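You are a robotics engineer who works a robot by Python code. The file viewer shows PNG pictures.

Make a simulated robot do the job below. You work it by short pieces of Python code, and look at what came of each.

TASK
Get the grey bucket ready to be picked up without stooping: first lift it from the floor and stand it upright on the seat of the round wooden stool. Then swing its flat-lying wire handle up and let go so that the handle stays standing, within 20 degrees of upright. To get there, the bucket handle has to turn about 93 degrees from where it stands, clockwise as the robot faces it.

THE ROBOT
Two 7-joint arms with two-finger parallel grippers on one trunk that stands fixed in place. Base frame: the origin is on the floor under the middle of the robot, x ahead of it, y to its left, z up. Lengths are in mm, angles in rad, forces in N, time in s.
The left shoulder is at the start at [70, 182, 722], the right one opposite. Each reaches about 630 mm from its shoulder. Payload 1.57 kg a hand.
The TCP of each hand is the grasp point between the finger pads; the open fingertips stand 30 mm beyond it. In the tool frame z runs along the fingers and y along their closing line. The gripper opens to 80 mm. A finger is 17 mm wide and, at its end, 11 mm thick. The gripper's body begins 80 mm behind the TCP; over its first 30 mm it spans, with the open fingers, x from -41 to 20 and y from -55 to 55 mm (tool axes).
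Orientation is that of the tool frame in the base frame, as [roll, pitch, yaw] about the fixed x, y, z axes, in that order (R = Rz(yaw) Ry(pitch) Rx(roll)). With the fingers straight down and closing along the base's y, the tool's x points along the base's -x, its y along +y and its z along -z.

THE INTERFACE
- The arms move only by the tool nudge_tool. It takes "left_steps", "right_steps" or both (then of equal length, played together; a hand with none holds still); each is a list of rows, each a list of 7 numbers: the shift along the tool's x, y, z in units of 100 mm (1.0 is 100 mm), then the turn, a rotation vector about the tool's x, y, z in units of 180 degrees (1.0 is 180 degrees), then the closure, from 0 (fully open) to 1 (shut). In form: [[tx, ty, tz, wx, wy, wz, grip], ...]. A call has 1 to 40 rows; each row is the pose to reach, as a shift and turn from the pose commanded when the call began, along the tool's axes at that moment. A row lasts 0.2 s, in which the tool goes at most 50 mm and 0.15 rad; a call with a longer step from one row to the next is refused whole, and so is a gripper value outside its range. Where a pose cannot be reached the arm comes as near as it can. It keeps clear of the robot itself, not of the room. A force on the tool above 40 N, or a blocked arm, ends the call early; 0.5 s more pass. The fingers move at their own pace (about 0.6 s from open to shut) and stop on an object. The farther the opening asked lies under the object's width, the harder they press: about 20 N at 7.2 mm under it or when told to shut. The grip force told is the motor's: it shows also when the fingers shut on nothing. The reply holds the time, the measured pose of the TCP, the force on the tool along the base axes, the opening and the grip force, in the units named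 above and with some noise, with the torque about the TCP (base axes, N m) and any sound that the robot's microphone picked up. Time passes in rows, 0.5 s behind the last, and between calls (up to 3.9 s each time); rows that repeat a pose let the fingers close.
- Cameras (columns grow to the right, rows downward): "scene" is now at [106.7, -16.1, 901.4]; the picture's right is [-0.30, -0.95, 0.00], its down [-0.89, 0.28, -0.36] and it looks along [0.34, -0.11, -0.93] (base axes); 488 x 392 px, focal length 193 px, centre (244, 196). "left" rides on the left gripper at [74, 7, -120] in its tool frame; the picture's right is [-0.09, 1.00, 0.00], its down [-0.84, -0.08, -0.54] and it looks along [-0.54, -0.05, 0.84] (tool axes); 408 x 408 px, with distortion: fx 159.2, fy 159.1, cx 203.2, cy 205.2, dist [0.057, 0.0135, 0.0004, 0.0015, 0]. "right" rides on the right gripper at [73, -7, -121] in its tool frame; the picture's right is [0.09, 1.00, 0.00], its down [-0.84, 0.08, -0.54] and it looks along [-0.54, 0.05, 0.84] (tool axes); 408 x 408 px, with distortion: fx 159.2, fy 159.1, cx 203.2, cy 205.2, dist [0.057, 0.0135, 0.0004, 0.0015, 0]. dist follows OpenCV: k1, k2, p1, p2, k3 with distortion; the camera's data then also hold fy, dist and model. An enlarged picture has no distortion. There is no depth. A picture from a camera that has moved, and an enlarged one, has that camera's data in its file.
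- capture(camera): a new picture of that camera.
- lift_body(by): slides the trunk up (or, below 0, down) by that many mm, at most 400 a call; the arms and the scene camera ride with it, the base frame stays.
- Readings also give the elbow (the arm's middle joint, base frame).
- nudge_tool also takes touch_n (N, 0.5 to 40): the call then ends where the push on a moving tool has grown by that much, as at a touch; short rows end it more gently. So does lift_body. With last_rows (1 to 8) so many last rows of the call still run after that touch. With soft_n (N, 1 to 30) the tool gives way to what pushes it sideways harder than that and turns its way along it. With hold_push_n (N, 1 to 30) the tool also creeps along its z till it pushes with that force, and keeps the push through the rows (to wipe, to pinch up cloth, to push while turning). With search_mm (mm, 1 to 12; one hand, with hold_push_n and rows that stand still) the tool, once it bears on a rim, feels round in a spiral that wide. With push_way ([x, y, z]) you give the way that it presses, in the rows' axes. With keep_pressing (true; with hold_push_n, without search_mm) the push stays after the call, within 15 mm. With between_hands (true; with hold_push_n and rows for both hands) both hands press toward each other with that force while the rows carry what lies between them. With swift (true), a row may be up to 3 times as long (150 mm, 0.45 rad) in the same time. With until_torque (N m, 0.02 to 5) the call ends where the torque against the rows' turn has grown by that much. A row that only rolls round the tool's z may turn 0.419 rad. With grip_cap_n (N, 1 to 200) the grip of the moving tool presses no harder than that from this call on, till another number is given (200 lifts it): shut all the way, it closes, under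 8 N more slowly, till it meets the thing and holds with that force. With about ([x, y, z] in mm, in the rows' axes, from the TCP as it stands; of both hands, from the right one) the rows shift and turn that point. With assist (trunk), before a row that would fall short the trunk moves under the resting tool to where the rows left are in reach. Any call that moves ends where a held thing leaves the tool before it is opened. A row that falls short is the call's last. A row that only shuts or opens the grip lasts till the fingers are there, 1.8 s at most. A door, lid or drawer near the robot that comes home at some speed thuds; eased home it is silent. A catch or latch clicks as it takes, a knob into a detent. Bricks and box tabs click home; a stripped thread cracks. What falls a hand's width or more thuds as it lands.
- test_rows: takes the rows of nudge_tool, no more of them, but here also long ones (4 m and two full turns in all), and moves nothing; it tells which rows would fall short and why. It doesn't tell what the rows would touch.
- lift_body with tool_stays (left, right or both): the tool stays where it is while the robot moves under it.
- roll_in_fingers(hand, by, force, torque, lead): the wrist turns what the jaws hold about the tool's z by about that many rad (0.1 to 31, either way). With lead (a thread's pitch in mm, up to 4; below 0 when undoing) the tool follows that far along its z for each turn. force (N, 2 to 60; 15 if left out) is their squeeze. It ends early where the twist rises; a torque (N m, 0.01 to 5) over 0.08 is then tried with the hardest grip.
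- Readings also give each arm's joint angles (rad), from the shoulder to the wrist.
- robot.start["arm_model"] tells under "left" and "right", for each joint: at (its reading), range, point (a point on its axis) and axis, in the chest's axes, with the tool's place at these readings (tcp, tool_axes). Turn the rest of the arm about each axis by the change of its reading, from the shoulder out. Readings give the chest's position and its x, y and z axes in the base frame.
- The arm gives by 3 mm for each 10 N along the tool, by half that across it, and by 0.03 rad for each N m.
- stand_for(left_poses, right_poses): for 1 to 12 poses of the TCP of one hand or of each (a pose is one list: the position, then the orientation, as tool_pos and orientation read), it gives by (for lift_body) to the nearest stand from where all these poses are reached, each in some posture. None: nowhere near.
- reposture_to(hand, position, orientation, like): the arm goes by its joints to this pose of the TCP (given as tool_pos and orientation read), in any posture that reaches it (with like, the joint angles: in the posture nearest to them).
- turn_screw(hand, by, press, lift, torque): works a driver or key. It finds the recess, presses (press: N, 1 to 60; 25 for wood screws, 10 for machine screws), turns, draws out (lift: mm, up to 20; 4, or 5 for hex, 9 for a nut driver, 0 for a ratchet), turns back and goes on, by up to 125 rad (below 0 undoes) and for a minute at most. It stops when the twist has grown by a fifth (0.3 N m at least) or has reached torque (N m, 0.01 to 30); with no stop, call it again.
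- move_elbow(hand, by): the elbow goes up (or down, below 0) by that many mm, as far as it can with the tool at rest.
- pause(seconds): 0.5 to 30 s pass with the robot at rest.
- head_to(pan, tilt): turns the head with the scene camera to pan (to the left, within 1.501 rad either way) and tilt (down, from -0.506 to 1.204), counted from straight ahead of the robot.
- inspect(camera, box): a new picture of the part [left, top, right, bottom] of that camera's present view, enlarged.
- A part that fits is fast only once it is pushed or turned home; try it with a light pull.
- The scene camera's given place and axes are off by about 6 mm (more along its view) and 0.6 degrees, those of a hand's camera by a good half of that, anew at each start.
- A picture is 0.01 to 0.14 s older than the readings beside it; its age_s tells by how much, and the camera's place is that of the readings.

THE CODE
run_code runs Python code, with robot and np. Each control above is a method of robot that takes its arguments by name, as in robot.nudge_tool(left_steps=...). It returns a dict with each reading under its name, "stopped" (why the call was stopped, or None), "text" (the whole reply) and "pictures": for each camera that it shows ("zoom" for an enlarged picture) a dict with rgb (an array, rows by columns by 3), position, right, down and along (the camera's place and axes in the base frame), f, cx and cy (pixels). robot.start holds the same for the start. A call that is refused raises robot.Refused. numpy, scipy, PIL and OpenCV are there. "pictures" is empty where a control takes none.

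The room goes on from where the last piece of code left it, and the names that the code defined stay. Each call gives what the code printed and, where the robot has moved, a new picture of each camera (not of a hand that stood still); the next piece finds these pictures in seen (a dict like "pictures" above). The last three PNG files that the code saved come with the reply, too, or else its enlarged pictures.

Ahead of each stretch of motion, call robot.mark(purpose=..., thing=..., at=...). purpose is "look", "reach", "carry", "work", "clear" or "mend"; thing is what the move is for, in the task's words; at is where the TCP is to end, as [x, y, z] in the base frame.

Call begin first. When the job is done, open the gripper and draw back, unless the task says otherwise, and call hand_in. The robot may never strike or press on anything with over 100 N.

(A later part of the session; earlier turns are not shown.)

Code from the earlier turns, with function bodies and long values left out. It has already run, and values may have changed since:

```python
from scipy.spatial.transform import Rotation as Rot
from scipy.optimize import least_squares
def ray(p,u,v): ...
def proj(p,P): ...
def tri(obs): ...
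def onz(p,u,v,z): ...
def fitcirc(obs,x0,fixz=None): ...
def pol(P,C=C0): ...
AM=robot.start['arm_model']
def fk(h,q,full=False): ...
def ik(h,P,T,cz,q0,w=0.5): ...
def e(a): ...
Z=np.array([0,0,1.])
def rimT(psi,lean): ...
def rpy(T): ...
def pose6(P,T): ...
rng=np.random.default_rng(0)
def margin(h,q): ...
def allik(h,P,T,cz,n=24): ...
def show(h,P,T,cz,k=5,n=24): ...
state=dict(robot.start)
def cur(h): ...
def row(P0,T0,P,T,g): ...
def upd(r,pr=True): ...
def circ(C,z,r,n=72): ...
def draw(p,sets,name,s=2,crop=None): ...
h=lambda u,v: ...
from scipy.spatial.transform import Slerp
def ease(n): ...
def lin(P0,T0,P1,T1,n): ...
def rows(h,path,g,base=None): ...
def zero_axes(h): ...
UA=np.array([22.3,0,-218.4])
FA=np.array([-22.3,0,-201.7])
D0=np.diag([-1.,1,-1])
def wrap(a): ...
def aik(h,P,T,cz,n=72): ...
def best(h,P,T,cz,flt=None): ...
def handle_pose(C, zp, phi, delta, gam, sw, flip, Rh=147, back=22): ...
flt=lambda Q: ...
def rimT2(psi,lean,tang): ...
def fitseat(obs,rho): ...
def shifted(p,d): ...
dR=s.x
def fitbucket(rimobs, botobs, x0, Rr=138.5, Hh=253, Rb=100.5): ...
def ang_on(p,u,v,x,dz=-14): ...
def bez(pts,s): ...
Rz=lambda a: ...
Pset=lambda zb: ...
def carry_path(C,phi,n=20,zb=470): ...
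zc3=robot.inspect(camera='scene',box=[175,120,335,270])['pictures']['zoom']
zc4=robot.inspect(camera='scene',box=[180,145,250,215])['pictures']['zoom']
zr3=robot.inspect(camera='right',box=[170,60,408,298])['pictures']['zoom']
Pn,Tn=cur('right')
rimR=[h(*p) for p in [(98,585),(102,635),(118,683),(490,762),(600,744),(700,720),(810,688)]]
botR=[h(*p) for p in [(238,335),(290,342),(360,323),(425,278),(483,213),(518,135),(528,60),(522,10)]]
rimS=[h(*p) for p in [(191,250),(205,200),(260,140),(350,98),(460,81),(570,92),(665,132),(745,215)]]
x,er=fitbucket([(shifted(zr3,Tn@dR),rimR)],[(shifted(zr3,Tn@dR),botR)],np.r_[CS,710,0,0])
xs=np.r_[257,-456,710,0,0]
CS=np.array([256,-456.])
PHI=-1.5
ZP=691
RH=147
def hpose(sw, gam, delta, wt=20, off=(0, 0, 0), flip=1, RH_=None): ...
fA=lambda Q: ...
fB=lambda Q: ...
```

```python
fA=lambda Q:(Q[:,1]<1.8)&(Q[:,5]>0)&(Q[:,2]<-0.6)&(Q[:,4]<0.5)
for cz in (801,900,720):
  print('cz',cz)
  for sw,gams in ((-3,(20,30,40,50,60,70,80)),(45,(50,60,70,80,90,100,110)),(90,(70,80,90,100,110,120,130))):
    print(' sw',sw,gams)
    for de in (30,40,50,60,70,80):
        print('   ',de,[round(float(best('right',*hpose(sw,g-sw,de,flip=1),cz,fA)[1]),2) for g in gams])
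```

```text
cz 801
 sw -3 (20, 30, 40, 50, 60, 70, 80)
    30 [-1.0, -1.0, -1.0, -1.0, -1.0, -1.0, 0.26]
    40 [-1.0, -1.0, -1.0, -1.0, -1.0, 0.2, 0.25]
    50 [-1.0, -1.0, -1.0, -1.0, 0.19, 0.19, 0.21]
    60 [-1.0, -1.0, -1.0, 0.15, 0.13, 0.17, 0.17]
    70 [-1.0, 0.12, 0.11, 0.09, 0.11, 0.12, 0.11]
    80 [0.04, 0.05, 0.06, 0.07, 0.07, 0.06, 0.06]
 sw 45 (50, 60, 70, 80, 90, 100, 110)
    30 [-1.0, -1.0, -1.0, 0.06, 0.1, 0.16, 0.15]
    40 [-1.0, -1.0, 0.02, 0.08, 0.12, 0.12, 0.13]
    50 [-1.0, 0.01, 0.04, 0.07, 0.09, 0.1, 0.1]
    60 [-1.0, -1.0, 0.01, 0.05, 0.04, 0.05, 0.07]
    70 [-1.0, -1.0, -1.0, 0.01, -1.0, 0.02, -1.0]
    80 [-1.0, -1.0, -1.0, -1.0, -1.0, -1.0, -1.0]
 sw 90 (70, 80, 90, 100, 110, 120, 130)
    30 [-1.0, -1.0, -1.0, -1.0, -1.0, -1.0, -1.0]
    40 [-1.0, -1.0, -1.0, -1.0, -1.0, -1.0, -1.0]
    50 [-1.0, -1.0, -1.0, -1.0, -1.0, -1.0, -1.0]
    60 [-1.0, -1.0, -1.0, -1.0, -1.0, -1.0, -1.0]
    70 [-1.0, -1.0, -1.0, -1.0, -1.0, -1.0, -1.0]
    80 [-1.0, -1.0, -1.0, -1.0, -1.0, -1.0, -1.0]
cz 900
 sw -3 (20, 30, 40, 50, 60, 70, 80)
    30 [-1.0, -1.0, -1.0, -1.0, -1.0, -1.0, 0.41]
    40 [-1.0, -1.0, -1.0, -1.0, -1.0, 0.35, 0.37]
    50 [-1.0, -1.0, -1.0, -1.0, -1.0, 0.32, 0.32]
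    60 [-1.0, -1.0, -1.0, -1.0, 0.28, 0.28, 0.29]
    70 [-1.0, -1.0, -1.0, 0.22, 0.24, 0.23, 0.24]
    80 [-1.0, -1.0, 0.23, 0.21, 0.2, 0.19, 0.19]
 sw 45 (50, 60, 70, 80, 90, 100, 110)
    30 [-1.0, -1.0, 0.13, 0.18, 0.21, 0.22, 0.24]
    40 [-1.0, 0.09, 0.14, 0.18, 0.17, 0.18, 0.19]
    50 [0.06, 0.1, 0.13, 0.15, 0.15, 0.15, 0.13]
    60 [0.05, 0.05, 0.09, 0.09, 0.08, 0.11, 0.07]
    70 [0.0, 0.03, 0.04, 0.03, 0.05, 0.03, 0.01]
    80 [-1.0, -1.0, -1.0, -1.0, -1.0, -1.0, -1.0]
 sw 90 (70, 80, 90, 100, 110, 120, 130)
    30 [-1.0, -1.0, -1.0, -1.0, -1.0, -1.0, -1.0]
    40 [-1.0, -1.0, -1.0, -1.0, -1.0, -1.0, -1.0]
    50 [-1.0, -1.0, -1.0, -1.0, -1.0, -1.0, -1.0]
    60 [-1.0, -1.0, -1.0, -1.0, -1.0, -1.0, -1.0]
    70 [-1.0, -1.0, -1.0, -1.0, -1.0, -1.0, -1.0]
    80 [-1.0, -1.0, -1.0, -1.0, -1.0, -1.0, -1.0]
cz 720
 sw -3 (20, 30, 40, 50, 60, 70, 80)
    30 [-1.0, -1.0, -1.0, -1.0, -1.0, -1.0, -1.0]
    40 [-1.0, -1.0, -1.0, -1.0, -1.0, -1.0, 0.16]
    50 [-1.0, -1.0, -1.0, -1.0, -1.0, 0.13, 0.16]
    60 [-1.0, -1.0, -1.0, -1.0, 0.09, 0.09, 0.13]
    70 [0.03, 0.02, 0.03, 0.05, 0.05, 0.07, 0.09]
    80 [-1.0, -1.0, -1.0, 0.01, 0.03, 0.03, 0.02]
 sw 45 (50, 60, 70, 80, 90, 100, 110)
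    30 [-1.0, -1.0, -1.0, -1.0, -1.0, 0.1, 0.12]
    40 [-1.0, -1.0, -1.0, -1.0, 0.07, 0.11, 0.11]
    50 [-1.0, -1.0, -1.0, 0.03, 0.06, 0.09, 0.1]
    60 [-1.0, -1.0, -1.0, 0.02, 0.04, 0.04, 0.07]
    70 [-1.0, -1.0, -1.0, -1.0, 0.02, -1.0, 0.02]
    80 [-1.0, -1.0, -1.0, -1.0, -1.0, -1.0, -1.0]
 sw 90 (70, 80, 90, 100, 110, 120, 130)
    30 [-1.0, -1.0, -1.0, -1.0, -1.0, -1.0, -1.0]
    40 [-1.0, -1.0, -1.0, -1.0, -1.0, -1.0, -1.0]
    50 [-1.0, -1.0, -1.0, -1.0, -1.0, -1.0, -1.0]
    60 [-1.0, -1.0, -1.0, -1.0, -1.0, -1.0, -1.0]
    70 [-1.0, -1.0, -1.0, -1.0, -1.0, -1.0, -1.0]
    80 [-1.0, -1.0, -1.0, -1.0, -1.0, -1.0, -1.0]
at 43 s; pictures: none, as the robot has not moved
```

```python
CZ=np.array([0.5,0,801.5])
def jac(h,q):
    P,T=fk(h,q);J=np.zeros((6,7))
    for i in range(7):
        d=q.copy();d[i]+=1e-5;p,t=fk(h,d);J[:3,i]=(p-P)/1e-5/1000;J[3:,i]=Rot.from_matrix(t@T.T).as_rotvec()/1e-5*0.3
    return J,P,T
def track(h,q,path):
    lo,hi=np.array(AM[h]['range']).T;q=np.array(q,float);out=[]
    for P,T in path:
        for it in range(8):
            J,p,t=jac(h,q);er=np.r_[(P-CZ-p)/1000,0.3*Rot.from_matrix(T@t.T).as_rotvec()]
            if np.linalg.norm(er)<2e-4: break
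            dq=J.T@np.linalg.solve(J@J.T+1e-5*np.eye(6),er);bad=((q+dq)>hi-.03)|((q+dq)<lo+.03)
            if bad.any(): J[:,bad]=0;dq=J.T@np.linalg.solve(J@J.T+1e-4*np.eye(6),er)
            q=np.clip(q+dq,lo,hi)
        out.append(q.copy())
    return out
def body(q):
    P,T,pts=fk('right',q,True);P=P+CZ;S,E,W=pts[1]+CZ,pts[3]+CZ,pts[5]+CZ;o=[]
    for s in np.linspace(0,1,6): o+=[(S+(E-S)*s,52),(E+(W-E)*s,48)]
    for z in (-170,-130): o.append((P+T@[0,0,z],42))
    for x in (-41,20):
        for y in (-58,0,58): o.append((P+T@[x,y,-80],3))
    o.append((P+T@[78,-7,-122],35))
    for y in (-45,45):
        for z in (24,0,-30,-60): o.append((P+T@[0,y,z],11))
    return o
def bdist(p):
    r=np.hypot(*(p[:2]-CS))-150;z=p[2]-712
    return np.hypot(max(r,0),max(z,0)) if (r>0 or z>0) else max(r,z)
def clr(q): return min(bdist(p)-r for p,r in body(q))
def jinterp(qa,qb,n=21):
    Ps=np.array([fk('right',qa+(qb-qa)*s)[0]+CZ for s in np.linspace(0,1,n)]);a,b=Ps[0],Ps[-1]
    t=np.clip((Ps-a)@(b-a)/((b-a)@(b-a)),0,1);dev=np.linalg.norm(Ps-a-np.outer(t,b-a),axis=1).max()
    return dict(dev=round(dev),sink=round(min(a[2],b[2])-Ps[:,2].min()),L=round(np.linalg.norm(np.diff(Ps,axis=0),axis=1).sum()),clr=round(min(clr(qa+(qb-qa)*s) for s in np.linspace(0,1,n)))),Ps
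qn=np.array(state['right_joint angles']);Pn,Tn=cur('right')
PG,TG=hpose(-3,15,83,flip=-1,off=(-8,-15,-55))
fC=lambda Q:(Q[:,1]<1.6)&(Q[:,5]<0)&(np.abs(Q[:,6])<1.5)&(Q[:,4]<0)&(np.abs(Q[:,2])<1.2)
qG,mG,EG=best('right',PG,TG,801.5,fC);print(PG,qG.round(2),mG,EG,clr(qG))
def Tdir(az,pitch,spin=0): return Rz(az)@Rot.from_rotvec([0,-np.radians(pitch),0]).as_matrix()@D0@Rz(spin)
def out_path(PM,TM,n=24):
    sl=Slerp([0,1],Rot.from_matrix([Tn,TM]))
    return [(bez([Pn,Pn+[-15,15,130],Pn+[10,70,150],PM+[-120,-100,20],PM],s),sl(np.clip(0.12*s+0.88*max(0,(s-.25)/.75),0,1)).as_matrix()) for s in ease(n)]
for PM in ([480,-260,800],[520,-240,800],[540,-280,790],[560,-220,780]):
  for az,pitch in ((0,45),(0,70),(20,70),(0,85),(20,85)):
    pa=out_path(np.array(PM,float),Tdir(az,pitch));qs=track('right',qn,pa)
    print(PM,az,pitch,qs[-1].round(2),(fk('right',qs[-1],True)[2][3]+CZ).round(),'clr',round(min(clr(q) for q in qs[9:])),jinterp(qs[-1],qG)[0])
```

```text
[ 420.23035078 -356.87361312  701.78345924] [ 0.87 -0.13  0.08  0.96 -1.73 -1.73 -0.04] 0.27080859880619795 [ 249.89361583 -155.23547424  678.54554849] 24.154780191301654
[480, -260, 800] 0 45 [-0.37  2.31  0.56  1.71 -1.32  0.86 -2.5 ] [ 144. -336.  940.] clr 39 {'dev': 308, 'sink': 1, 'L': 811, 'clr': -87}
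[480, -260, 800] 0 70 [ 1.38  1.31 -1.    2.16 -2.32  1.1  -2.21] [ 144. -389.  799.] clr 35 {'dev': 267, 'sink': 0, 'L': 825, 'clr': -23}
[480, -260, 800] 20 70 [ 1.51  1.45 -1.18  1.93 -1.67  0.68 -2.93] [ 116. -398.  807.] clr 25 {'dev': 262, 'sink': 0, 'L': 759, 'clr': -18}
[480, -260, 800] 0 85 [ 0.71  1.32 -0.53  2.28 -2.83  0.92 -1.99] [ 126. -392.  765.] clr 1 {'dev': 191, 'sink': 0, 'L': 644, 'clr': -60}
[480, -260, 800] 20 85 [ 1.77  1.56 -1.7   2.02 -2.15  0.2  -2.52] [  94. -401.  803.] clr -3 {'dev': 292, 'sink': 0, 'L': 829, 'clr': -5}
[520, -240, 800] 0 45 [-0.57  2.47  0.65  1.48 -1.25  0.83 -2.55] [ 181. -308.  943.] clr 39 {'dev': 335, 'sink': 7, 'L': 923, 'clr': -98}
[520, -240, 800] 0 70 [ 1.33  1.07 -0.93  1.98 -2.42  1.16 -2.28] [ 190. -366.  785.] clr 21 {'dev': 241, 'sink': 0, 'L': 779, 'clr': -21}
[520, -240, 800] 20 70 [ 1.4   1.23 -1.04  1.77 -1.8   0.75 -2.9 ] [ 162. -382.  797.] clr 33 {'dev': 234, 'sink': 0, 'L': 711, 'clr': -20}
[520, -240, 800] 0 85 [ 0.72  0.89 -0.38  2.1  -2.83  1.04 -2.39] [ 180. -347.  706.] clr -58 {'dev': 167, 'sink': 0, 'L': 580, 'clr': -63}
[520, -240, 800] 20 85 [ 1.56  1.36 -1.48  1.87 -2.35  0.24 -2.34] [ 138. -392.  802.] clr 13 {'dev': 266, 'sink': 0, 'L': 783, 'clr': -13}
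[540, -280, 790] 0 45 [-0.68  2.43  0.66  1.28 -1.16  0.81 -2.77] [ 192. -316.  926.] clr 38 {'dev': 339, 'sink': 17, 'L': 914, 'clr': -111}
[540, -280, 790] 0 70 [ 1.33  1.13 -0.99  1.8  -2.34  0.96 -2.4 ] [ 179. -373.  787.] clr 23 {'dev': 243, 'sink': 0, 'L': 744, 'clr': -23}
[540, -280, 790] 20 70 [ 2.09  1.24 -1.98  1.64 -1.57  0.43 -2.97] [ 152. -383.  839.] clr 25 {'dev': 320, 'sink': 0, 'L': 871, 'clr': 24}
[540, -280, 790] 0 85 [ 1.02  1.19 -0.87  1.91 -2.83  0.71 -2.06] [ 160. -379.  763.] clr -1 {'dev': 214, 'sink': 0, 'L': 681, 'clr': -49}
[540, -280, 790] 20 85 [ 2.22  1.25 -2.36  1.62 -2.07 -0.11 -2.47] [ 146. -386.  839.] clr -4 {'dev': 344, 'sink': 0, 'L': 912, 'clr': 24}
[560, -220, 780] 0 45 [-0.87  2.53  0.93  1.25 -1.4   0.9  -2.54] [ 223. -293.  913.] clr 36 {'dev': 362, 'sink': 21, 'L': 1060, 'clr': -114}
[560, -220, 780] 0 70 [ 1.32  0.89 -0.99  1.78 -2.54  1.1  -2.28] [ 219. -341.  775.] clr 11 {'dev': 239, 'sink': 0, 'L': 767, 'clr': -16}
[560, -220, 780] 20 70 [ 1.4   1.04 -1.1   1.59 -1.9   0.69 -2.9 ] [ 196. -362.  790.] clr 26 {'dev': 233, 'sink': 0, 'L': 698, 'clr': -14}
[560, -220, 780] 0 85 [ 0.44  0.94 -0.09  2.04 -2.76  1.11 -2.31] [ 146. -358.  692.] clr -63 {'dev': 166, 'sink': 0, 'L': 507, 'clr': -58}
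[560, -220, 780] 20 85 [ 1.43  1.15 -1.4   1.68 -2.54  0.22 -2.22] [ 178. -374.  789.] clr 10 {'dev': 258, 'sink': 0, 'L': 755, 'clr': -17}
at 43 s; pictures: none, as the robot has not moved
```

```python
from scipy.optimize import minimize
def Rx_(a): c,s=np.cos(a),np.sin(a);o=np.ones_like(a);z=0*a;return np.stack([o,z,z,z,c,-s,z,s,c],-1).reshape(-1,3,3)
def Ry_(a): c,s=np.cos(a),np.sin(a);o=np.ones_like(a);z=0*a;return np.stack([c,z,s,z,o,z,-s,z,c],-1).reshape(-1,3,3)
def Rz_(a): c,s=np.cos(a),np.sin(a);o=np.ones_like(a);z=0*a;return np.stack([c,-s,z,s,c,z,z,z,o],-1).reshape(-1,3,3)
HP=np.array([[0,0,-170],[0,0,-130]]+[[x,y,-80] for x in (-41,20) for y in (-58,0,58)]+[[78,-7,-122]]+[[0,y,z] for y in (-38,38) for z in (24,0,-30,-60)],float)
HR=np.array([42,42]+[3]*6+[35]+[11]*8,float)
def vfk(Q,cz):
    Q=np.atleast_2d(Q);Rs=Ry_(-Q[:,0])@Rx_(-Q[:,1])@Rz_(-Q[:,2]);S=np.array([70,-182,cz]);E=S+Rs@UA
    Re=Rs@Ry_(-Q[:,3]);W=E+Re@FA;T=Re@Rz_(-Q[:,4])@Ry_(-Q[:,5])@Rz_(-Q[:,6])@D0;P=W+210*T[:,:,2]
    ss=np.linspace(0,1,6)[None,:,None]
    pts=np.concatenate([S+(E-S)[:,None]*ss,E[:,None]+(W-E)[:,None]*ss,P[:,None]+np.einsum('nij,kj->nki',T,HP)],1)
    rad=np.r_[[52]*6,[48]*6,HR]
    r=np.hypot(pts[...,0]-CS[0],pts[...,1]-CS[1])-150;z=pts[...,2]-712
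    d=np.where((r>0)|(z>0),np.hypot(np.maximum(r,0),np.maximum(z,0)),np.maximum(r,z))-rad
    return P,T,E,W,d.min(1)
def seg(qa,qb,cz,n=21):
    P,T,E,W,c=vfk(qa+np.outer(np.linspace(0,1,n),qb-qa),cz);a,b=P[0],P[-1]
    t=np.clip((P-a)@(b-a)/((b-a)@(b-a)),0,1);dev=np.linalg.norm(P-a-np.outer(t,b-a),axis=1).max()
    return np.linalg.norm(np.diff(P,axis=0),axis=1).sum(),dev,min(a[2],b[2])-P[:,2].min(),c.min()
lo,hi=np.array(AM['right']['range']).T
def via(qa,qb,cz,cmin=38):
    def f(q):
        a,b=seg(qa,q,cz),seg(q,qb,cz)
        return a[0]+b[0]+60*(np.linalg.norm(q-qa)+np.linalg.norm(q-qb))+sum(10*max(0,s[1]-170)+10*max(0,s[2]-30)+20*max(0,cmin-s[3]) for s in (a,b))+2000*np.maximum(0,0.15-np.minimum(q-lo,hi-q)).sum()
    res=[minimize(f,qa+(qb-qa)*s0+rng.normal(0,.15,7),method='Powell',options=dict(maxfev=2500)) for s0 in (.3,.5,.7)]
    return min(res,key=lambda r:r.fun).x
Pa=Pn-105*Tn[:,2]+[8,12,0];Ta=Rz(-10)@Tn
qa=track('right',qn,lin(Pn,Tn,Pa,Ta,6))[-1];print(Pa,qa.round(2),vfk(qa,801.5)[4])
PG,TG=hpose(-3,15,83,flip=-1,off=(-15,-15,-70));qG,mG,EG=best('right',PG,TG,801.5,fC);print(PG,qG.round(2),mG,vfk(qG,801.5)[4])
print('direct',np.round(seg(qa,qG,801.5)),np.round(seg(qn,qG,951.5)))
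for q0,cz in ((qa,801.5),(qn,931.5)):
    qM=via(q0,qG,cz);print(qM.round(2),np.round(seg(q0,qM,cz)),np.round(seg(qM,qG,cz)))
    P,T,E,W,c=vfk(np.vstack([q0+np.outer(np.linspace(0,1,5),qM-q0),qM+np.outer(np.linspace(0.25,1,4),qG-qM)]),cz)
    for i in range(len(P)): print('  ',P[i].round(),T[i,:,2].round(2),E[i].round(),W[i].round(),c[i].round())
```

```text
[ 140.25200017 -522.95542228  773.22623144] [ 1.24  2.09 -0.63  1.34 -1.51  1.98 -2.7 ] [26.850255]
[ 429.17889504 -343.068021    703.6080638 ] [ 0.94 -0.16  0.09  0.82 -1.75 -1.76  0.02] 0.2383280171229472 [33.81412875]
direct [785. 306.   0. -33.] [924. 333.   0.  74.]
[ 1.42  0.42 -0.12  0.2  -1.89 -1.2  -0.84] [519. 124.   0.  27.] [274.  31.   0.  34.]
   [ 141. -522.  774.] [ 0.22 -0.14 -0.96] [ -16. -378.  850.] [  94. -492.  976.] 27.0
   [ 346. -593.  855.] [ 0.85 -0.32 -0.42] [  64. -400.  824.] [ 168. -527.  944.] 70.0
   [ 441. -629.  944.] [ 0.84 -0.49  0.24] [ 148. -387.  804.] [ 265. -526.  894.] 40.0
   [ 464. -625.  944.] [ 0.44 -0.74  0.51] [ 221. -341.  794.] [ 372. -470.  837.] 30.0
   [ 457. -535.  882.] [-0.   -0.88  0.47] [ 271. -269.  793.] [ 457. -350.  783.] 35.0
   [ 471. -481.  852.] [-0.02 -0.91  0.42] [ 279. -240.  767.] [ 475. -290.  763.] 35.0
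   [ 470. -432.  809.] [-0.05 -0.95  0.32] [ 279. -210.  740.] [ 481. -233.  743.] 49.0
   [ 456. -387.  759.] [-0.09 -0.98  0.16] [ 272. -179.  715.] [ 474. -180.  724.] 41.0
   [ 429. -343.  704.] [-0.15 -0.99 -0.03] [ 258. -149.  693.] [ 460. -135.  709.] 34.0
[ 0.33  1.63 -0.82  1.28 -1.2  -0.6  -1.4 ] [308.  26.   0.  54.] [297.  62.   0.  38.]
   [ 158. -544.  803.] [ 0.25 -0.1  -0.96] [ -22. -381.  935.] [ 106. -523. 1006.] 54.0
   [ 269. -585.  837.] [ 0.52 -0.32 -0.79] [   7. -390.  960.] [ 159. -517. 1002.] 81.0
   [ 369. -591.  865.] [ 0.77 -0.39 -0.51] [  39. -397.  967.] [ 208. -509.  972.] 108.0
   [ 430. -583.  880.] [ 0.9  -0.4  -0.18] [  68. -400.  957.] [ 241. -500.  919.] 120.0
   [ 434. -582.  882.] [ 0.88 -0.44  0.15] [  85. -401.  934.] [ 249. -489.  852.] 88.0
   [ 460. -543.  924.] [ 0.67 -0.51  0.54] [ 130. -380.  857.] [ 319. -436.  811.] 51.0
   [ 447. -516.  924.] [ 0.29 -0.74  0.6 ] [ 186. -323.  809.] [ 385. -360.  797.] 38.0
   [ 435. -457.  880.] [-0.01 -0.94  0.35] [ 235. -241.  799.] [ 437. -260.  807.] 57.0
   [ 429. -343.  834.] [-0.15 -0.99 -0.03] [ 258. -149.  823.] [ 460. -135.  839.] 86.0
at 43 s; pictures: none, as the robot has not moved
```

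```python
qM1=np.array([1.42,0.42,-0.12,0.2,-1.89,-1.2,-0.84])
P,T,E,W,c=vfk(qa+0.1*(qM1-qa),801.5);Pa=P[0]+[0,8,0];Ta=T[0];print(Pa,Ta.round(2))
Pn,Tn=cur('right');sl=Slerp([0,1],Rot.from_matrix([Tn,Ta]))
pa=[(bez([Pn,Pn-75*Tn[:,2],Pn-110*Tn[:,2]+[15,0,0],Pa],s),sl(s*s).as_matrix()) for s in ease(11)]
for p,t in pa: print(p.round(),[pol(p+t@[0,y,30],CS) for y in (-30,30)])
rw=rows('right',pa,0.25);t=robot.test_rows(right_steps=rw)['text'];print(t)
```

```text
[ 233.40414992 -549.54735146  795.50145222] [[-0.19  0.82  0.54]
 [ 0.9   0.36 -0.23]
 [-0.39  0.44 -0.81]]
[ 157. -545.  677.] [(159.1, 223.8, 644.0), (100.1, 226.9, 652.2)]
[ 154. -543.  690.] [(160.4, 222.7, 657.0), (101.2, 225.3, 665.3)]
[ 151. -542.  708.] [(161.3, 221.5, 674.7), (102.1, 223.6, 683.4)]
[ 150. -540.  727.] [(160.7, 220.8, 693.8), (101.7, 223.0, 703.6)]
[ 153. -539.  746.] [(157.1, 221.3, 711.9), (98.7, 224.7, 723.3)]
[ 161. -539.  762.] [(150.0, 223.5, 727.2), (93.0, 229.7, 741.1)]
[ 175. -541.  775.] [(139.8, 228.0, 739.2), (86.5, 239.2, 756.1)]
[ 193. -543.  784.] [(129.1, 235.1, 747.8), (82.6, 252.9, 768.1)]
[ 212. -546.  791.] [(120.8, 243.7, 753.6), (84.0, 267.3, 776.9)]
[ 227. -549.  794.] [(116.7, 251.3, 756.9), (88.8, 277.7, 782.5)]
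[ 233. -550.  796.] [(115.7, 254.4, 758.0), (91.4, 281.5, 784.4)]
every row is in reach
at 43 s; pictures: scene
```

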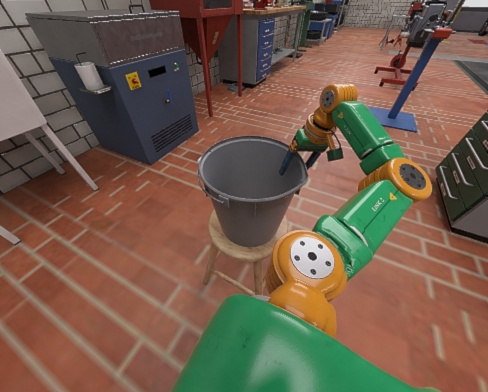

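```python
Pa=Pa+[0,0,8]
pa=[(bez([Pn,Pn-85*Tn[:,2],Pn-125*Tn[:,2]+[15,0,0],Pa],s),sl(s*s).as_matrix()) for s in ease(11)]
rw=rows('right',pa,0.25);t=robot.test_rows(right_steps=rw)['text'];print(t)
if 'every row' in t:
    robot.mark(purpose='clear',thing='grey bucket',at=Pa.round().tolist())
    r=upd(robot.nudge_tool(right_steps=rw))
    qa=np.array(state['right_joint angles'])
    def f(q):
        a,b=seg(qa,q,801.5),seg(q,qG,801.5)
        return a[0]+b[0]+10*max(0,a[1]-165)+10*max(0,a[2]-30)+20*max(0,42-a[3])+20*max(0,33-b[3])+2000*np.maximum(0,0.15-np.minimum(q-lo,hi-q)).sum()+2000*max(0,0.55-q[3])+2000*max(0,q[1]-0.2)
    res=[minimize(f,np.array([1.4,0.2,-0.05,0.55,-1.85,-1.4,-0.5])+rng.normal(0,.08,7),method='Powell',options=dict(maxfev=2500)) for _ in range(5)]
    for rs in res: print(round(rs.fun),rs.x.round(2),np.round(seg(qa,rs.x,801.5)),np.round(seg(rs.x,qG,801.5)),vfk(rs.x,801.5)[0].round())
```

```text
every row is in reach
t: 46.4
left_tool_pos: [285.8, 190.0, 807.5]
left_orientation: [-3.136, 0.002, 1.393]
left_force: [-0.6, 0.2, -0.2]
left_wrist_torque: [-0.01, -0.01, -0.06]
left_grip_width: 79.9
left_grasp_force: 0.1
left_joint angles: [2.538, 0.843, -1.815, 1.735, 2.297, -1.943, -0.798]
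left_elbow: [165.8, 330.2, 929.9]
right_tool_pos: [234.0, -546.4, 800.5]
right_orientation: [2.651, 0.401, 1.786]
right_force: [-0.7, 0.3, -0.2]
right_wrist_torque: [-0.02, 0.02, -0.02]
right_grip_width: 59.5
right_grasp_force: 0.0
right_joint angles: [1.101, 2.046, -0.585, 1.299, -1.381, 1.548, -2.473]
right_elbow: [-1.6, -378.7, 857.5]
right joints allow a turn about the tool's z of: [5.934, -0.524]
trunk travel left (down, up): [-438.0, 502.0]
chest position: [1.2, 0.7, 800.6]
chest axes: [[1.0, 0.0, -0.0009], [0.0, 1.0, 0.0013], [0.0009, -0.0013, 1.0]]
head pan, tilt: [-1.1, 0.799]
836 [ 1.71  0.2   0.15  0.55 -1.72 -1.15 -0.5 ] [494. 123.   0.  42.] [341.  34.   0.  34.] [[ 455. -483. 1004.]]
836 [ 1.71  0.2   0.15  0.55 -1.71 -1.15 -0.51] [495. 123.   0.  42.] [341.  34.   0.  34.] [[ 455. -483. 1003.]]
835 [ 1.71  0.2   0.13  0.55 -1.69 -1.16 -0.42] [496. 124.   0.  42.] [339.  34.   0.  34.] [[ 456. -482. 1002.]]
836 [ 1.71  0.2   0.14  0.55 -1.69 -1.16 -0.42] [496. 125.   0.  42.] [339.  34.   0.  34.] [[ 456. -481. 1002.]]
836 [ 1.71  0.2   0.19  0.55 -1.77 -1.12 -0.51] [491. 121.   0.  42.] [345.  34.   0.  34.] [[ 454. -486. 1006.]]
at 46 s; pictures: scene, right
```

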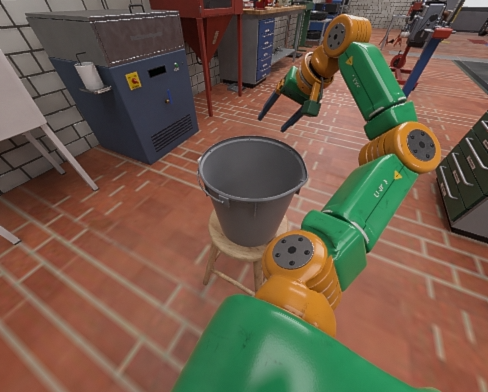

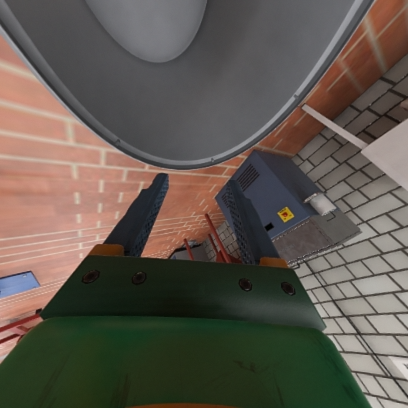

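```python
sols={}
for cm in (28,33,38):
    def f(q):
        a,b=seg(qa,q,801),seg(q,qG,801)
        return a[0]+b[0]+0.3*vfk(q,801)[0][0,2]+10*max(0,a[1]-165)+10*max(0,a[2]-30)+20*max(0,cm-a[3])+20*max(0,33-b[3])+2000*np.maximum(0,0.15-np.minimum(q-lo,hi-q)).sum()+2000*max(0,0.5-q[3])+2000*max(0,q[1]-0.2)+40*np.linalg.norm(q-qG)
    rs=min([minimize(f,np.array([1.5,0.2,0.0,0.55,-1.5,-1.3,-0.5])+rng.normal(0,.1,7),method='Powell',options=dict(maxfev=2500)) for _ in range(4)],key=lambda r:r.fun)
    sols[cm]=rs.x;print(cm,rs.x.round(2),np.round(seg(qa,rs.x,801)),np.round(seg(rs.x,qG,801)))
    P,T,E,W,c=vfk(qa+np.outer(np.linspace(0,1,6),rs.x-qa),801)
    for i in range(len(P)): print('  ',P[i].round(),T[i,:,2].round(2),E[i].round(),W[i].round(),c[i].round())
```

```text
28 [ 1.54  0.2  -0.22  0.5  -1.27 -1.39  0.02] [512. 165.   0.  30.] [235.  23.   0.  34.]
   [ 234. -546.  801.] [ 0.53 -0.24 -0.81] [  -1. -382.  858.] [ 122. -497.  972.] 42.0
   [ 390. -553.  885.] [ 0.95 -0.19 -0.25] [  66. -400.  824.] [ 191. -513.  937.] 70.0
   [ 463. -554.  980.] [ 0.9  -0.26  0.35] [ 139. -390.  801.] [ 273. -500.  907.] 37.0
   [ 483. -563. 1014.] [ 0.59 -0.54  0.6 ] [ 207. -353.  794.] [ 359. -450.  888.] 30.0
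   [ 495. -541.  971.] [ 0.3  -0.85  0.42] [ 259. -294.  800.] [ 432. -362.  882.] 37.0
   [ 497. -450.  894.] [ 0.11 -0.99  0.03] [ 286. -221.  817.] [ 475. -241.  886.] 84.0
33 [ 1.59  0.2  -0.31  0.5  -1.13 -1.42  0.02] [517. 165.   0.  33.] [239.  25.   0.  34.]
   [ 234. -546.  801.] [ 0.53 -0.24 -0.81] [  -1. -382.  858.] [ 122. -497.  972.] 42.0
   [ 392. -549.  884.] [ 0.96 -0.17 -0.24] [  66. -400.  823.] [ 192. -514.  935.] 69.0
   [ 466. -550.  981.] [ 0.9  -0.25  0.35] [ 140. -390.  802.] [ 276. -498.  906.] 38.0
   [ 487. -558. 1016.] [ 0.6  -0.54  0.59] [ 208. -353.  797.] [ 362. -445.  892.] 33.0
   [ 501. -534.  975.] [ 0.32 -0.86  0.4 ] [ 259. -293.  806.] [ 433. -354.  891.] 43.0
   [ 501. -440.  901.] [ 0.14 -0.99 -0.01] [ 285. -218.  826.] [ 473. -232.  902.] 92.0
38 [ 1.68  0.2  -0.35  0.5  -1.05 -1.47  0.02] [525. 165.   0.  38.] [259.  30.   0.  34.]
   [ 234. -546.  801.] [ 0.53 -0.24 -0.81] [  -1. -382.  858.] [ 122. -497.  972.] 42.0
   [ 392. -548.  891.] [ 0.96 -0.16 -0.22] [  66. -400.  823.] [ 190. -514.  936.] 69.0
   [ 459. -549.  996.] [ 0.88 -0.25  0.4 ] [ 140. -390.  804.] [ 274. -498.  912.] 40.0
   [ 476. -560. 1035.] [ 0.56 -0.56  0.62] [ 208. -353.  804.] [ 359. -443.  906.] 40.0
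   [ 489. -535.  997.] [ 0.3  -0.88  0.38] [ 259. -292.  820.] [ 427. -351.  917.] 57.0
   [ 492. -437.  926.] [ 0.14 -0.99 -0.06] [ 282. -218.  845.] [ 462. -229.  938.] 105.0
at 46 s; pictures: none, as the robot has not moved
```

```python
qM=np.array([1.63,0.2,-0.22,0.52,-1.27,-1.42,-0.05]);print(np.round(seg(qa,qM,801)),np.round(seg(qM,qG,801)))
PM,TM=fk('right',qM);PM=PM+CZ;TM=Rot.from_matrix(TM).as_matrix();print(PM,TM.round(2))
s_=seg(qa,qM,801)
if s_[3]>32 and s_[1]<180:
    robot.mark(purpose='reach',thing='wire handle',at=[405,-408,700])
    try: r=upd(robot.reposture_to(hand='right',position=PM.round(1).tolist(),orientation=rpy(TM),like=qM.tolist()))
    except robot.Refused as ex: print('refused',ex)
```

```text
[512. 156.   0.  36.] [266.  27.   0.  34.]
[ 479.62469248 -450.93427898  932.97717001] [[-0.86  0.5   0.08]
 [-0.08  0.01 -1.  ]
 [-0.5  -0.87  0.03]]
t: 49.9
left_tool_pos: [286.0, 190.7, 807.4]
left_orientation: [-3.136, 0.002, 1.393]
left_force: [-0.2, 0.9, -0.3]
left_wrist_torque: [-0.01, -0.02, 0.02]
left_grip_width: 79.9
left_grasp_force: 0.1
left_joint angles: [2.541, 0.846, -1.815, 1.744, 2.299, -1.943, -0.792]
left_elbow: [164.0, 331.2, 929.4]
right_tool_pos: [480.9, -450.7, 934.2]
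right_orientation: [-1.529, 0.513, -3.039]
right_force: [0.1, -0.2, 0.4]
right_wrist_torque: [0.01, 0.01, 0.03]
right_grip_width: 59.5
right_grasp_force: 0.1
right_joint angles: [1.604, 0.208, -0.209, 0.586, -1.269, -1.422, -0.091]
right_elbow: [283.2, -224.5, 831.8]
trunk travel left (down, up): [-438.0, 502.0]
chest position: [2.4, -0.1, 800.8]
chest axes: [[1.0, 0.0, -0.0028], [0.0, 1.0, 0.0002], [0.0028, -0.0002, 1.0]]
head pan, tilt: [-1.1, 0.799]
at 50 s; pictures: scene, right
```

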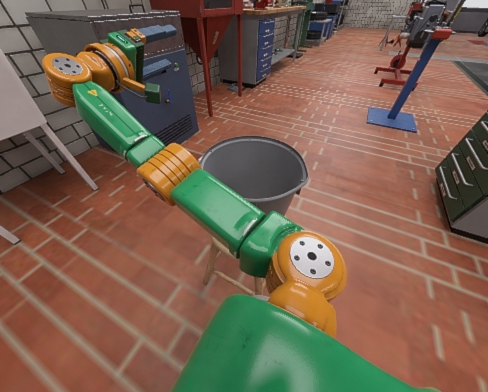

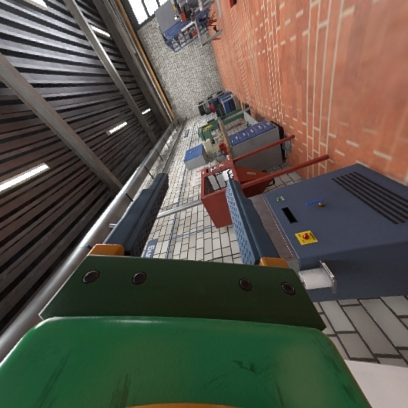

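```python
zc5=robot.inspect(camera='scene',box=[90,20,200,115])['pictures']['zoom']
Pn,Tn=cur('right')
def box(P,T,x,y,z,n=6):
    o=[]
    for s in np.linspace(0,1,n):
        for a in (0,1):
            for b in (0,1):
                o+=[[x[0]+(x[1]-x[0])*s,y[a],z[b]],[x[a],y[0]+(y[1]-y[0])*s,z[b]],[x[a],y[b],z[0]+(z[1]-z[0])*s]]
    return P+np.array(o)@T.T
draw(zc5,[[Pn+Tn@np.array([73,-7,-121])],box(Pn,Tn,(-41,20),(-55,55),(-110,-80)),[Pn+Tn@np.array([x,y,30]) for x in (-8.5,8.5) for y in (-30,30)]],'a.png')
P3=np.array([158.2,-545.2,672.0]);T3=Rot.from_euler('xyz',[3.001,0.23,2.21]).as_matrix()
draw(zc3,[[P3+T3@np.array([73,-7,-121])],box(P3,T3,(-41,20),(-55,55),(-110,-80)),[P3+T3@np.array([x,y,30]) for x in (-8.5,8.5) for y in (-30,30)]],'b.png',s=4,crop=(280,0,488,170))
```

```text
at 50 s; pictures: a.png, b.png
```

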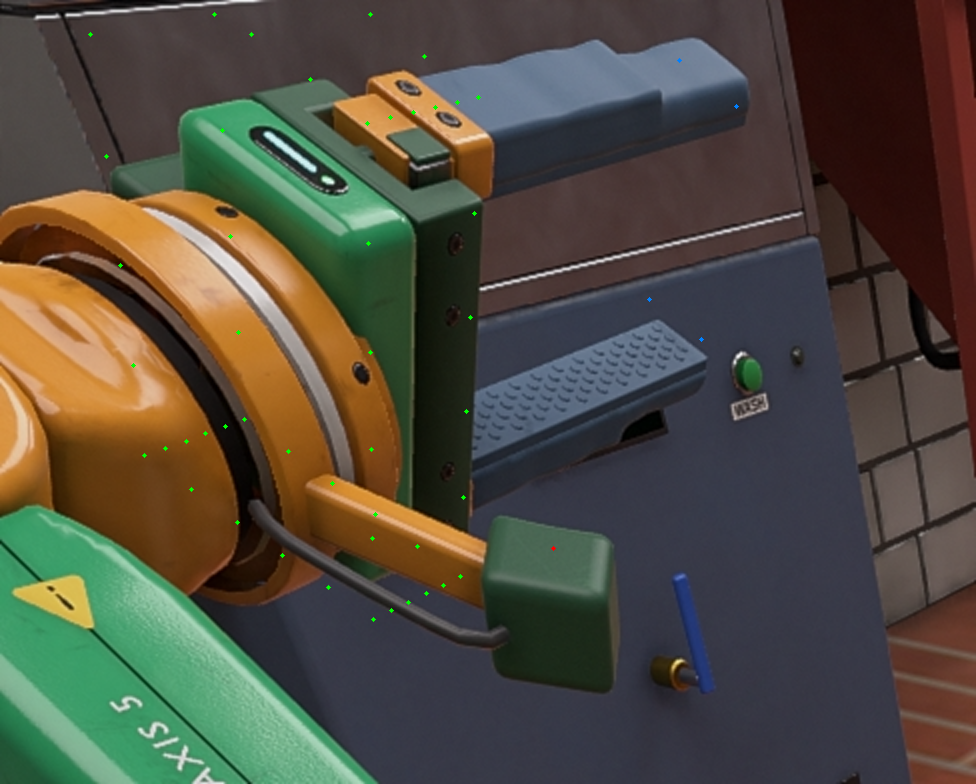

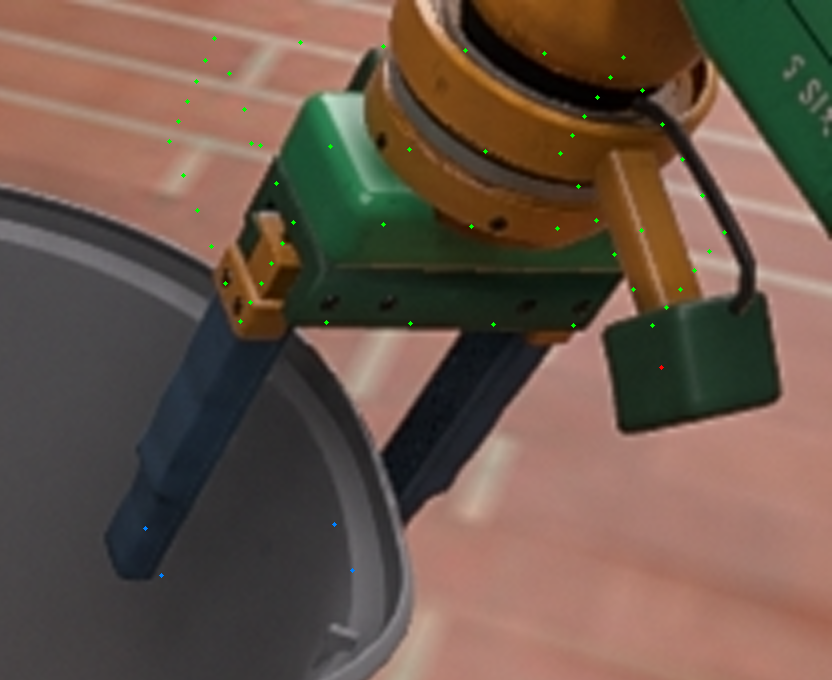

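```python
PG,TG=hpose(-3,15,83,flip=-1,off=(-8,-14,-52));print(PG,best('right',PG,TG,801,fC))
Pn,Tn=cur('right');sl=Slerp([0,1],Rot.from_matrix([Tn,TG]))
pa=[(bez([Pn,Pn+[-20,50,-90],PG+[8,0,50],PG],s),sl(s).as_matrix()) for s in ease(14)]
qs=track('right',state['right_joint angles'],pa)
for q in qs[1::2]: P,T,E,W,c=vfk(q,801);print(q.round(2),P[0].round(),E[0].round(),c.round())
rw=rows('right',pa,np.linspace(0.25,0.1,14));t=robot.test_rows(right_steps=rw+rows('right',[hpose(sw,15,83,flip=-1) for sw in (-3,15,30,45,60,75,90)],0.1))['text'];print(t)
```

```text
[ 420.00274967 -359.84631235  700.72929745] (array([ 0.86578625, -0.12242369,  0.07596673,  0.96013143, -1.72619265,
       -1.72653302, -0.04224667]), np.float64(0.27900630663971976), array([ 249.65667049, -157.00916551,  677.32789748]))
[ 1.53  0.2  -0.21  0.66 -1.27 -1.47 -0.11] [ 478. -441.  919.] [ 286. -220.  815.] [84.]
[ 1.34  0.18 -0.21  0.89 -1.29 -1.58 -0.18] [ 469. -421.  880.] [ 285. -216.  774.] [59.]
[ 1.15  0.14 -0.24  1.05 -1.34 -1.7  -0.2 ] [ 454. -397.  829.] [ 277. -208.  733.] [50.]
[ 1.    0.1  -0.26  1.1  -1.38 -1.8  -0.18] [ 439. -376.  777.] [ 265. -198.  702.] [49.]
[ 0.92  0.07 -0.27  1.06 -1.4  -1.87 -0.12] [ 428. -363.  735.] [ 256. -190.  685.] [31.]
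[ 0.89  0.04 -0.26  0.99 -1.4  -1.9  -0.06] [ 422. -359.  709.] [ 253. -186.  680.] [25.]
[ 0.88  0.04 -0.26  0.95 -1.4  -1.9  -0.04] [ 421. -359.  700.] [ 253. -184.  679.] [21.]
every row is in reach
at 50 s; pictures: scene
```

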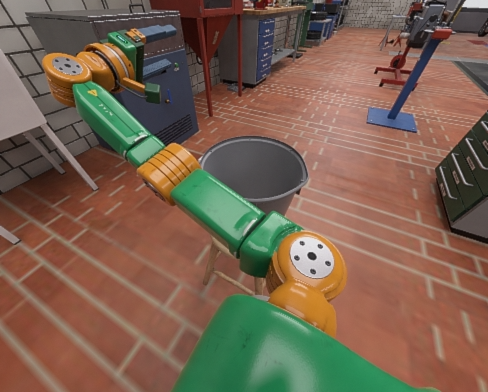

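```python
robot.mark(purpose='reach',thing='wire handle',at=[405,-408,700])
r=upd(robot.nudge_tool(right_steps=rw));print(PG,rpy(TG))
zg1=robot.inspect(camera='right',box=[130,70,290,230])['pictures']['zoom']
zg2=robot.inspect(camera='scene',box=[130,125,250,225])['pictures']['zoom']
Pn,Tn=cur('right');Tg1=Tn.copy()
def gripmarks(sw=-3):
    u=e(PHI);w=e(PHI+90);c=np.r_[CS,ZP]+RH*(u*np.cos(np.radians(sw))+Z*np.sin(np.radians(sw)))
    return [c+w*k+9.5*(u*np.cos(a)+Z*np.sin(a)) for k in (-44,44) for a in np.arange(12)*np.pi/6]
marks=[circ(CS,710,138.5,120),gripmarks(),[Pn+Tn@np.array([x,y,30]) for x in (-8.5,8.5) for y in (-36,36)]]
draw(shifted(zg1,Tn@dR),marks,'a.png');draw(zg2,marks,'b.png')
```

```text
t: 53.8
left_tool_pos: [285.9, 191.0, 807.3]
left_orientation: [-3.136, 0.002, 1.393]
left_force: [0.0, -0.2, 0.0]
left_wrist_torque: [0.02, -0.05, -0.02]
left_grip_width: 79.9
left_grasp_force: 0.1
left_joint angles: [2.541, 0.845, -1.815, 1.74, 2.299, -1.943, -0.792]
left_elbow: [166.4, 331.5, 929.5]
right_tool_pos: [420.2, -359.2, 699.1]
right_orientation: [-1.595, 0.21, 2.984]
right_force: [0.3, 0.5, 0.1]
right_wrist_torque: [0.04, 0.01, 0.0]
right_grip_width: 72.0
right_grasp_force: 0.1
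right_joint angles: [0.866, -0.026, -0.124, 0.963, -1.536, -1.84, -0.045]
right_elbow: [252.4, -175.7, 678.9]
right joints allow a turn about the tool's z of: [2.967, -2.967]
trunk travel left (down, up): [-438.0, 502.0]
chest position: [2.2, 0.2, 800.5]
chest axes: [[1.0, 0.0, -0.0026], [0.0, 1.0, -0.0003], [0.0026, 0.0003, 1.0]]
head pan, tilt: [-1.1, 0.799]
[ 420.00274967 -359.84631235  700.72929745] [-1.5967, 0.2079, 2.9905]
at 54 s; pictures: scene, right, a.png, b.png
```

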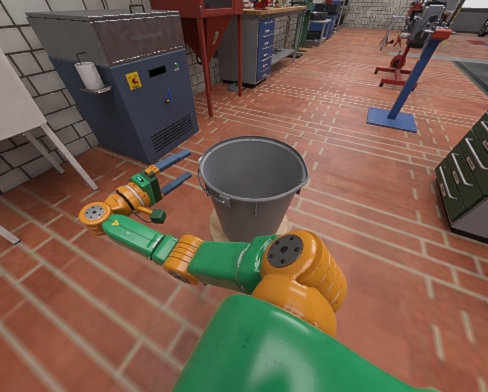

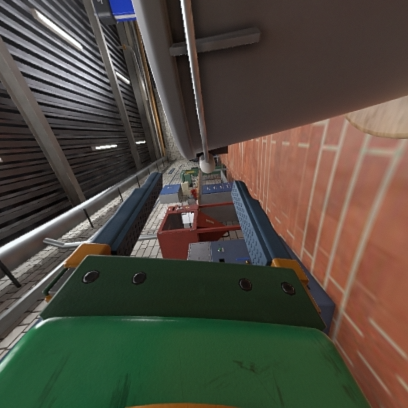

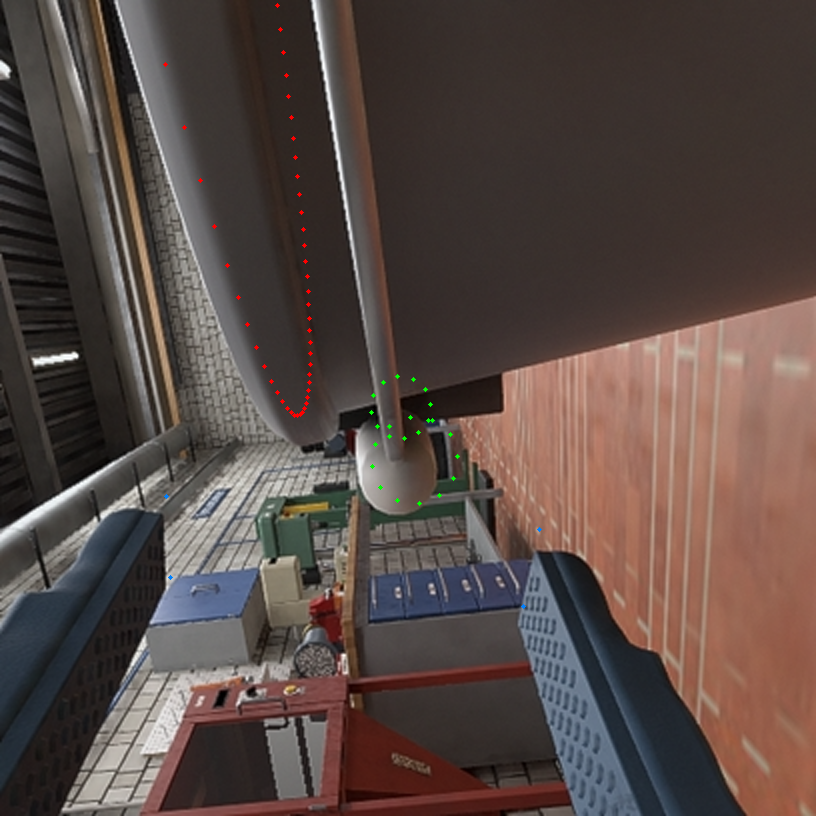

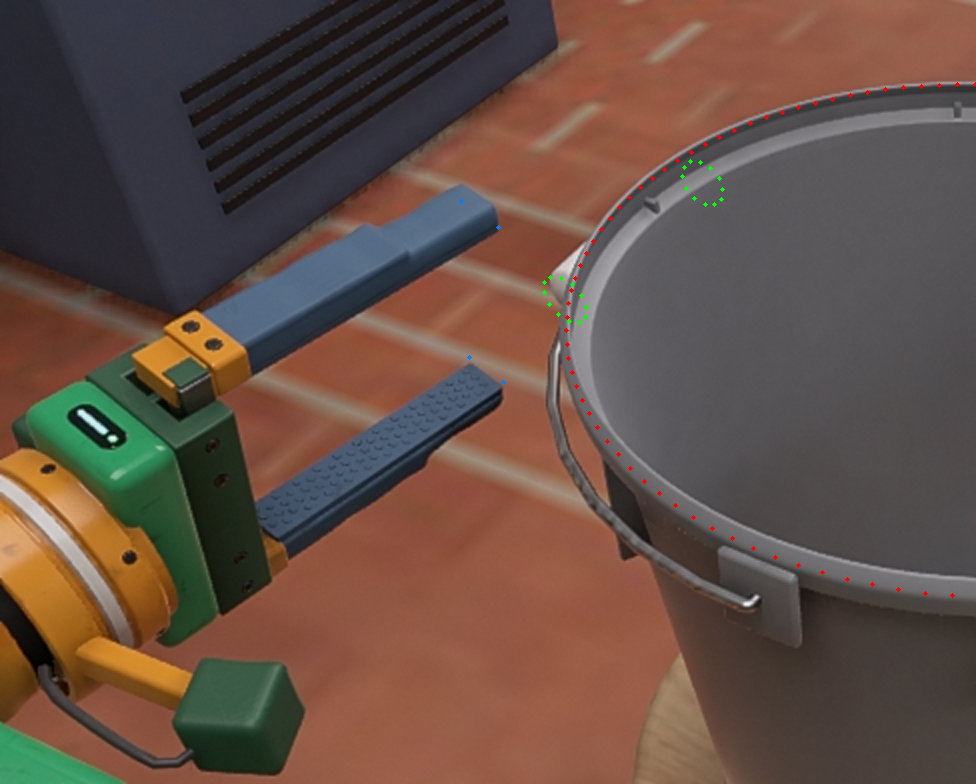

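```python
tips=[Pn+Tn@np.array([8.5,y,30]) for y in (-36,36)]
obs_t=np.array([[162,516],[537,552]])/2
s=least_squares(lambda d:np.r_[(proj(shifted(zg1,Tn@d),tips)-obs_t).ravel(),0.2*d],np.zeros(3));dR=s.x;print(dR)
c1=shifted(zg1,Tn@dR)
s=least_squares(lambda d:np.r_[(proj(shifted(zg2,d),[Pn+Tn@np.array([x,y,30]) for x,y in ((8.5,-36),(8.5,36),(-8.5,36))])-np.array([[498,229],[502,388],[471,364]])/2).ravel(),0.2*d],np.zeros(3));dS=s.x;print(dS)
c2=shifted(zg2,dS)
def uwz(X): d=np.array(X)-np.r_[CS,0];return np.array([d@e(PHI),d@e(PHI+90),d[2]]).round(1)
def onw(p,u,v,w):
    o,d=ray(p,u,v);n=e(PHI+90);return o+d*((np.r_[CS,0]-o)@n+w)/(d@n)
X,er=tri([(c1,*h(397,473)),(c2,*h(570,288))]);print('near end',uwz(X),er)
for w in (36,40,44): print(w,[uwz(onw(c1,*h(*p),w)) for p in ((397,473),(358,470),(437,475),(398,515))])
print('rim tip',[uwz(onw(c1,*h(303,446),w)) for w in (0,10,20)],'rim top',uwz(onw(c1,*h(270,425),10)))
print('rib',uwz(onw(c1,*h(503,412),0)),uwz(onw(c1,*h(340,428),0)))
print('fingertips',[uwz(Pn+Tn@np.array([x,y,30])) for y in (-36,36) for x in (8.5,0)])
rimS=[h(*p) for p in [(563,330),(578,262),(620,200),(700,143),(800,103),(900,85),(970,82)]]
print(fitcirc([(c2,rimS)],[257,-456,709,139],fixz=708),fitcirc([(shifted(zc3,dS),[h(*p) for p in [(191,250),(205,200),(260,140),(350,98),(460,81),(570,92),(665,132),(745,215)]])],[257,-456,709,139],fixz=708))
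print('pivot',[uwz(onz(c2,*h(750,606),z)) for z in (688,691,694)])
zg3=robot.inspect(camera='right',box=[110,0,310,200])['pictures']['zoom']
```

```text
[-1.24628536  5.58648708  3.60106264]
[ 2.75977726 -3.16522066 -1.08850453]
near end [146.5  39.6 686.9] [np.float64(0.8), np.float64(0.8)]
36 [array([146.6,  36. , 686.4]), array([144.8,  36. , 695.2]), array([148.2,  36. , 677.3]), array([156.3,  36. , 687.2])]
40 [array([145.8,  40. , 686.4]), array([144.1,  40. , 695. ]), array([147.3,  40. , 677.6]), array([155.3,  40. , 687.3])]
44 [array([145. ,  44. , 686.5]), array([143.3,  44. , 694.9]), array([146.5,  44. , 677.8]), array([154.3,  44. , 687.3])]
rim tip [array([143.8,   0. , 710.3]), array([142.2,  10. , 709.4]), array([140.6,  20. , 708.4])] rim top [136.   10.  716.8]
rib [141.6  -0.  656.5] [140.4   0.  699.8]
fingertips [array([142. ,  72.5, 731.8]), array([150.3,  71.4, 733.6]), array([157.1,  72.3, 661.4]), array([165.4,  71.2, 663.2])]
(array([ 262. , -461.5,  709. ,  138.3]), np.float64(0.23), np.float64(0.37)) (array([ 262.6, -460.9,  709. ,  138.1]), np.float64(1.02), np.float64(1.86))
pivot [array([  7. , 138.8, 688. ]), array([  5.4, 141. , 691. ]), array([  3.7, 143.2, 694. ])]
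at 54 s; pictures: 115_zoom.png
```

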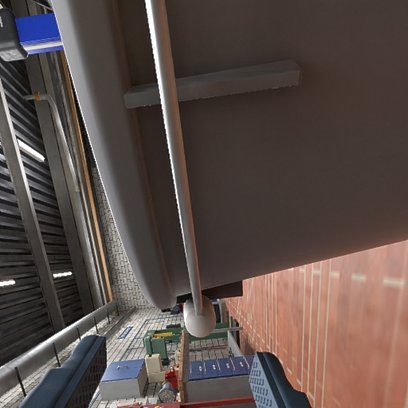

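```python
gc=np.r_[CS,0]+146.3*e(PHI)+40*e(PHI+90)+686.6*Z
CS=np.array([260,-459.]);ZP=694.;PHI=-1.0
g=uwz(gc);RH=float(np.hypot(g[0],g[2]-ZP));SW0=float(np.degrees(np.arctan2(g[2]-ZP,g[0])));print(g,RH,SW0)
DE=87;WT=23;ROLL=27
PA,TA=hpose(SW0,ROLL-SW0,DE,wt=WT,flip=-1,off=(-3.5,-(30-9-4.5),0))
print(PA,[uwz(PA+TA@np.array([x,y,30])) for y in (-30,30) for x in (8.5,-8.5)])
Pn,Tn=cur('right');sl=Slerp([0,1],Rot.from_matrix([Tn,TA]))
pa=[(bez([Pn,PA-28*TA[:,2],PA],s),sl(min(1,s*1.3)).as_matrix()) for s in ease(7)]
rw=rows('right',pa,[0.17,0.25,0.25,0.25,0.25,0.25,0.25])
t=robot.test_rows(right_steps=rw+rows('right',[hpose(sw,max(0,ROLL-sw),DE,wt=WT,flip=-1) for sw in (15,30,45,60,75,92)],0.25))['text'];print(t)
if 'every row' in t:
    robot.mark(purpose='reach',thing='wire handle',at=PA.round().tolist())
    r=upd(robot.nudge_tool(right_steps=rw));print(PA,rpy(TA))
def look_grip(sw,boxr=[130,100,290,260],boxs=[150,110,270,210]):
    Pn,Tn=cur('right');o=state['right_grip_width']/2
    a=shifted(robot.inspect(camera='right',box=boxr)['pictures']['zoom'],Tn@dR);b=shifted(robot.inspect(camera='scene',box=boxs)['pictures']['zoom'],dS)
    marks=[circ(CS,712,138.5,120),gripmarks(sw),[Pn+Tn@np.array([x,y,30]) for x in (-8.5,8.5) for y in (-o,o)]]
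    draw(a,marks,'a.png');draw(b,marks,'b.png');return a,b
a1,b1=look_grip(SW0)
```

```text
[142.6  41.7 686.6] 142.79187651963957 -2.9706086399585443
[ 400.5221541  -408.66907391  703.60119758] [array([117. ,  23.3, 725.8]), array([132.2,  22.4, 733.5]), array([144.3,  23.3, 672.3]), array([159.4,  22.4, 680. ])]
every row is in reach
t: 55.5
left_tool_pos: [286.0, 190.8, 807.4]
left_orientation: [-3.136, 0.002, 1.393]
left_force: [-0.3, 0.5, 0.2]
left_wrist_torque: [0.02, 0.0, -0.01]
left_grip_width: 79.9
left_grasp_force: 0.1
left_joint angles: [2.541, 0.845, -1.815, 1.74, 2.299, -1.943, -0.794]
left_elbow: [166.4, 331.5, 929.5]
right_tool_pos: [400.5, -408.1, 704.3]
right_orientation: [-1.599, 0.473, 3.064]
right_force: [0.1, 0.1, -0.2]
right_wrist_torque: [0.0, 0.04, 0.01]
right_grip_width: 59.7
right_grasp_force: 0.0
right_joint angles: [0.66, 0.113, -0.07, 1.368, -1.45, -1.684, 0.024]
right_elbow: [224.6, -204.4, 640.2]
right joints allow a turn about the tool's z of: [2.967, -3.142]
trunk travel left (down, up): [-438.0, 502.0]
chest position: [2.1, 0.0, 800.5]
chest axes: [[1.0, 0.0, -0.0024], [0.0, 1.0, 0.0], [0.0024, 0.0, 1.0]]
head pan, tilt: [-1.1, 0.799]
[ 400.5221541  -408.66907391  703.60119758] [-1.5975, 0.4705, 3.0654]
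at 56 s; pictures: scene, right, a.png, b.png
```

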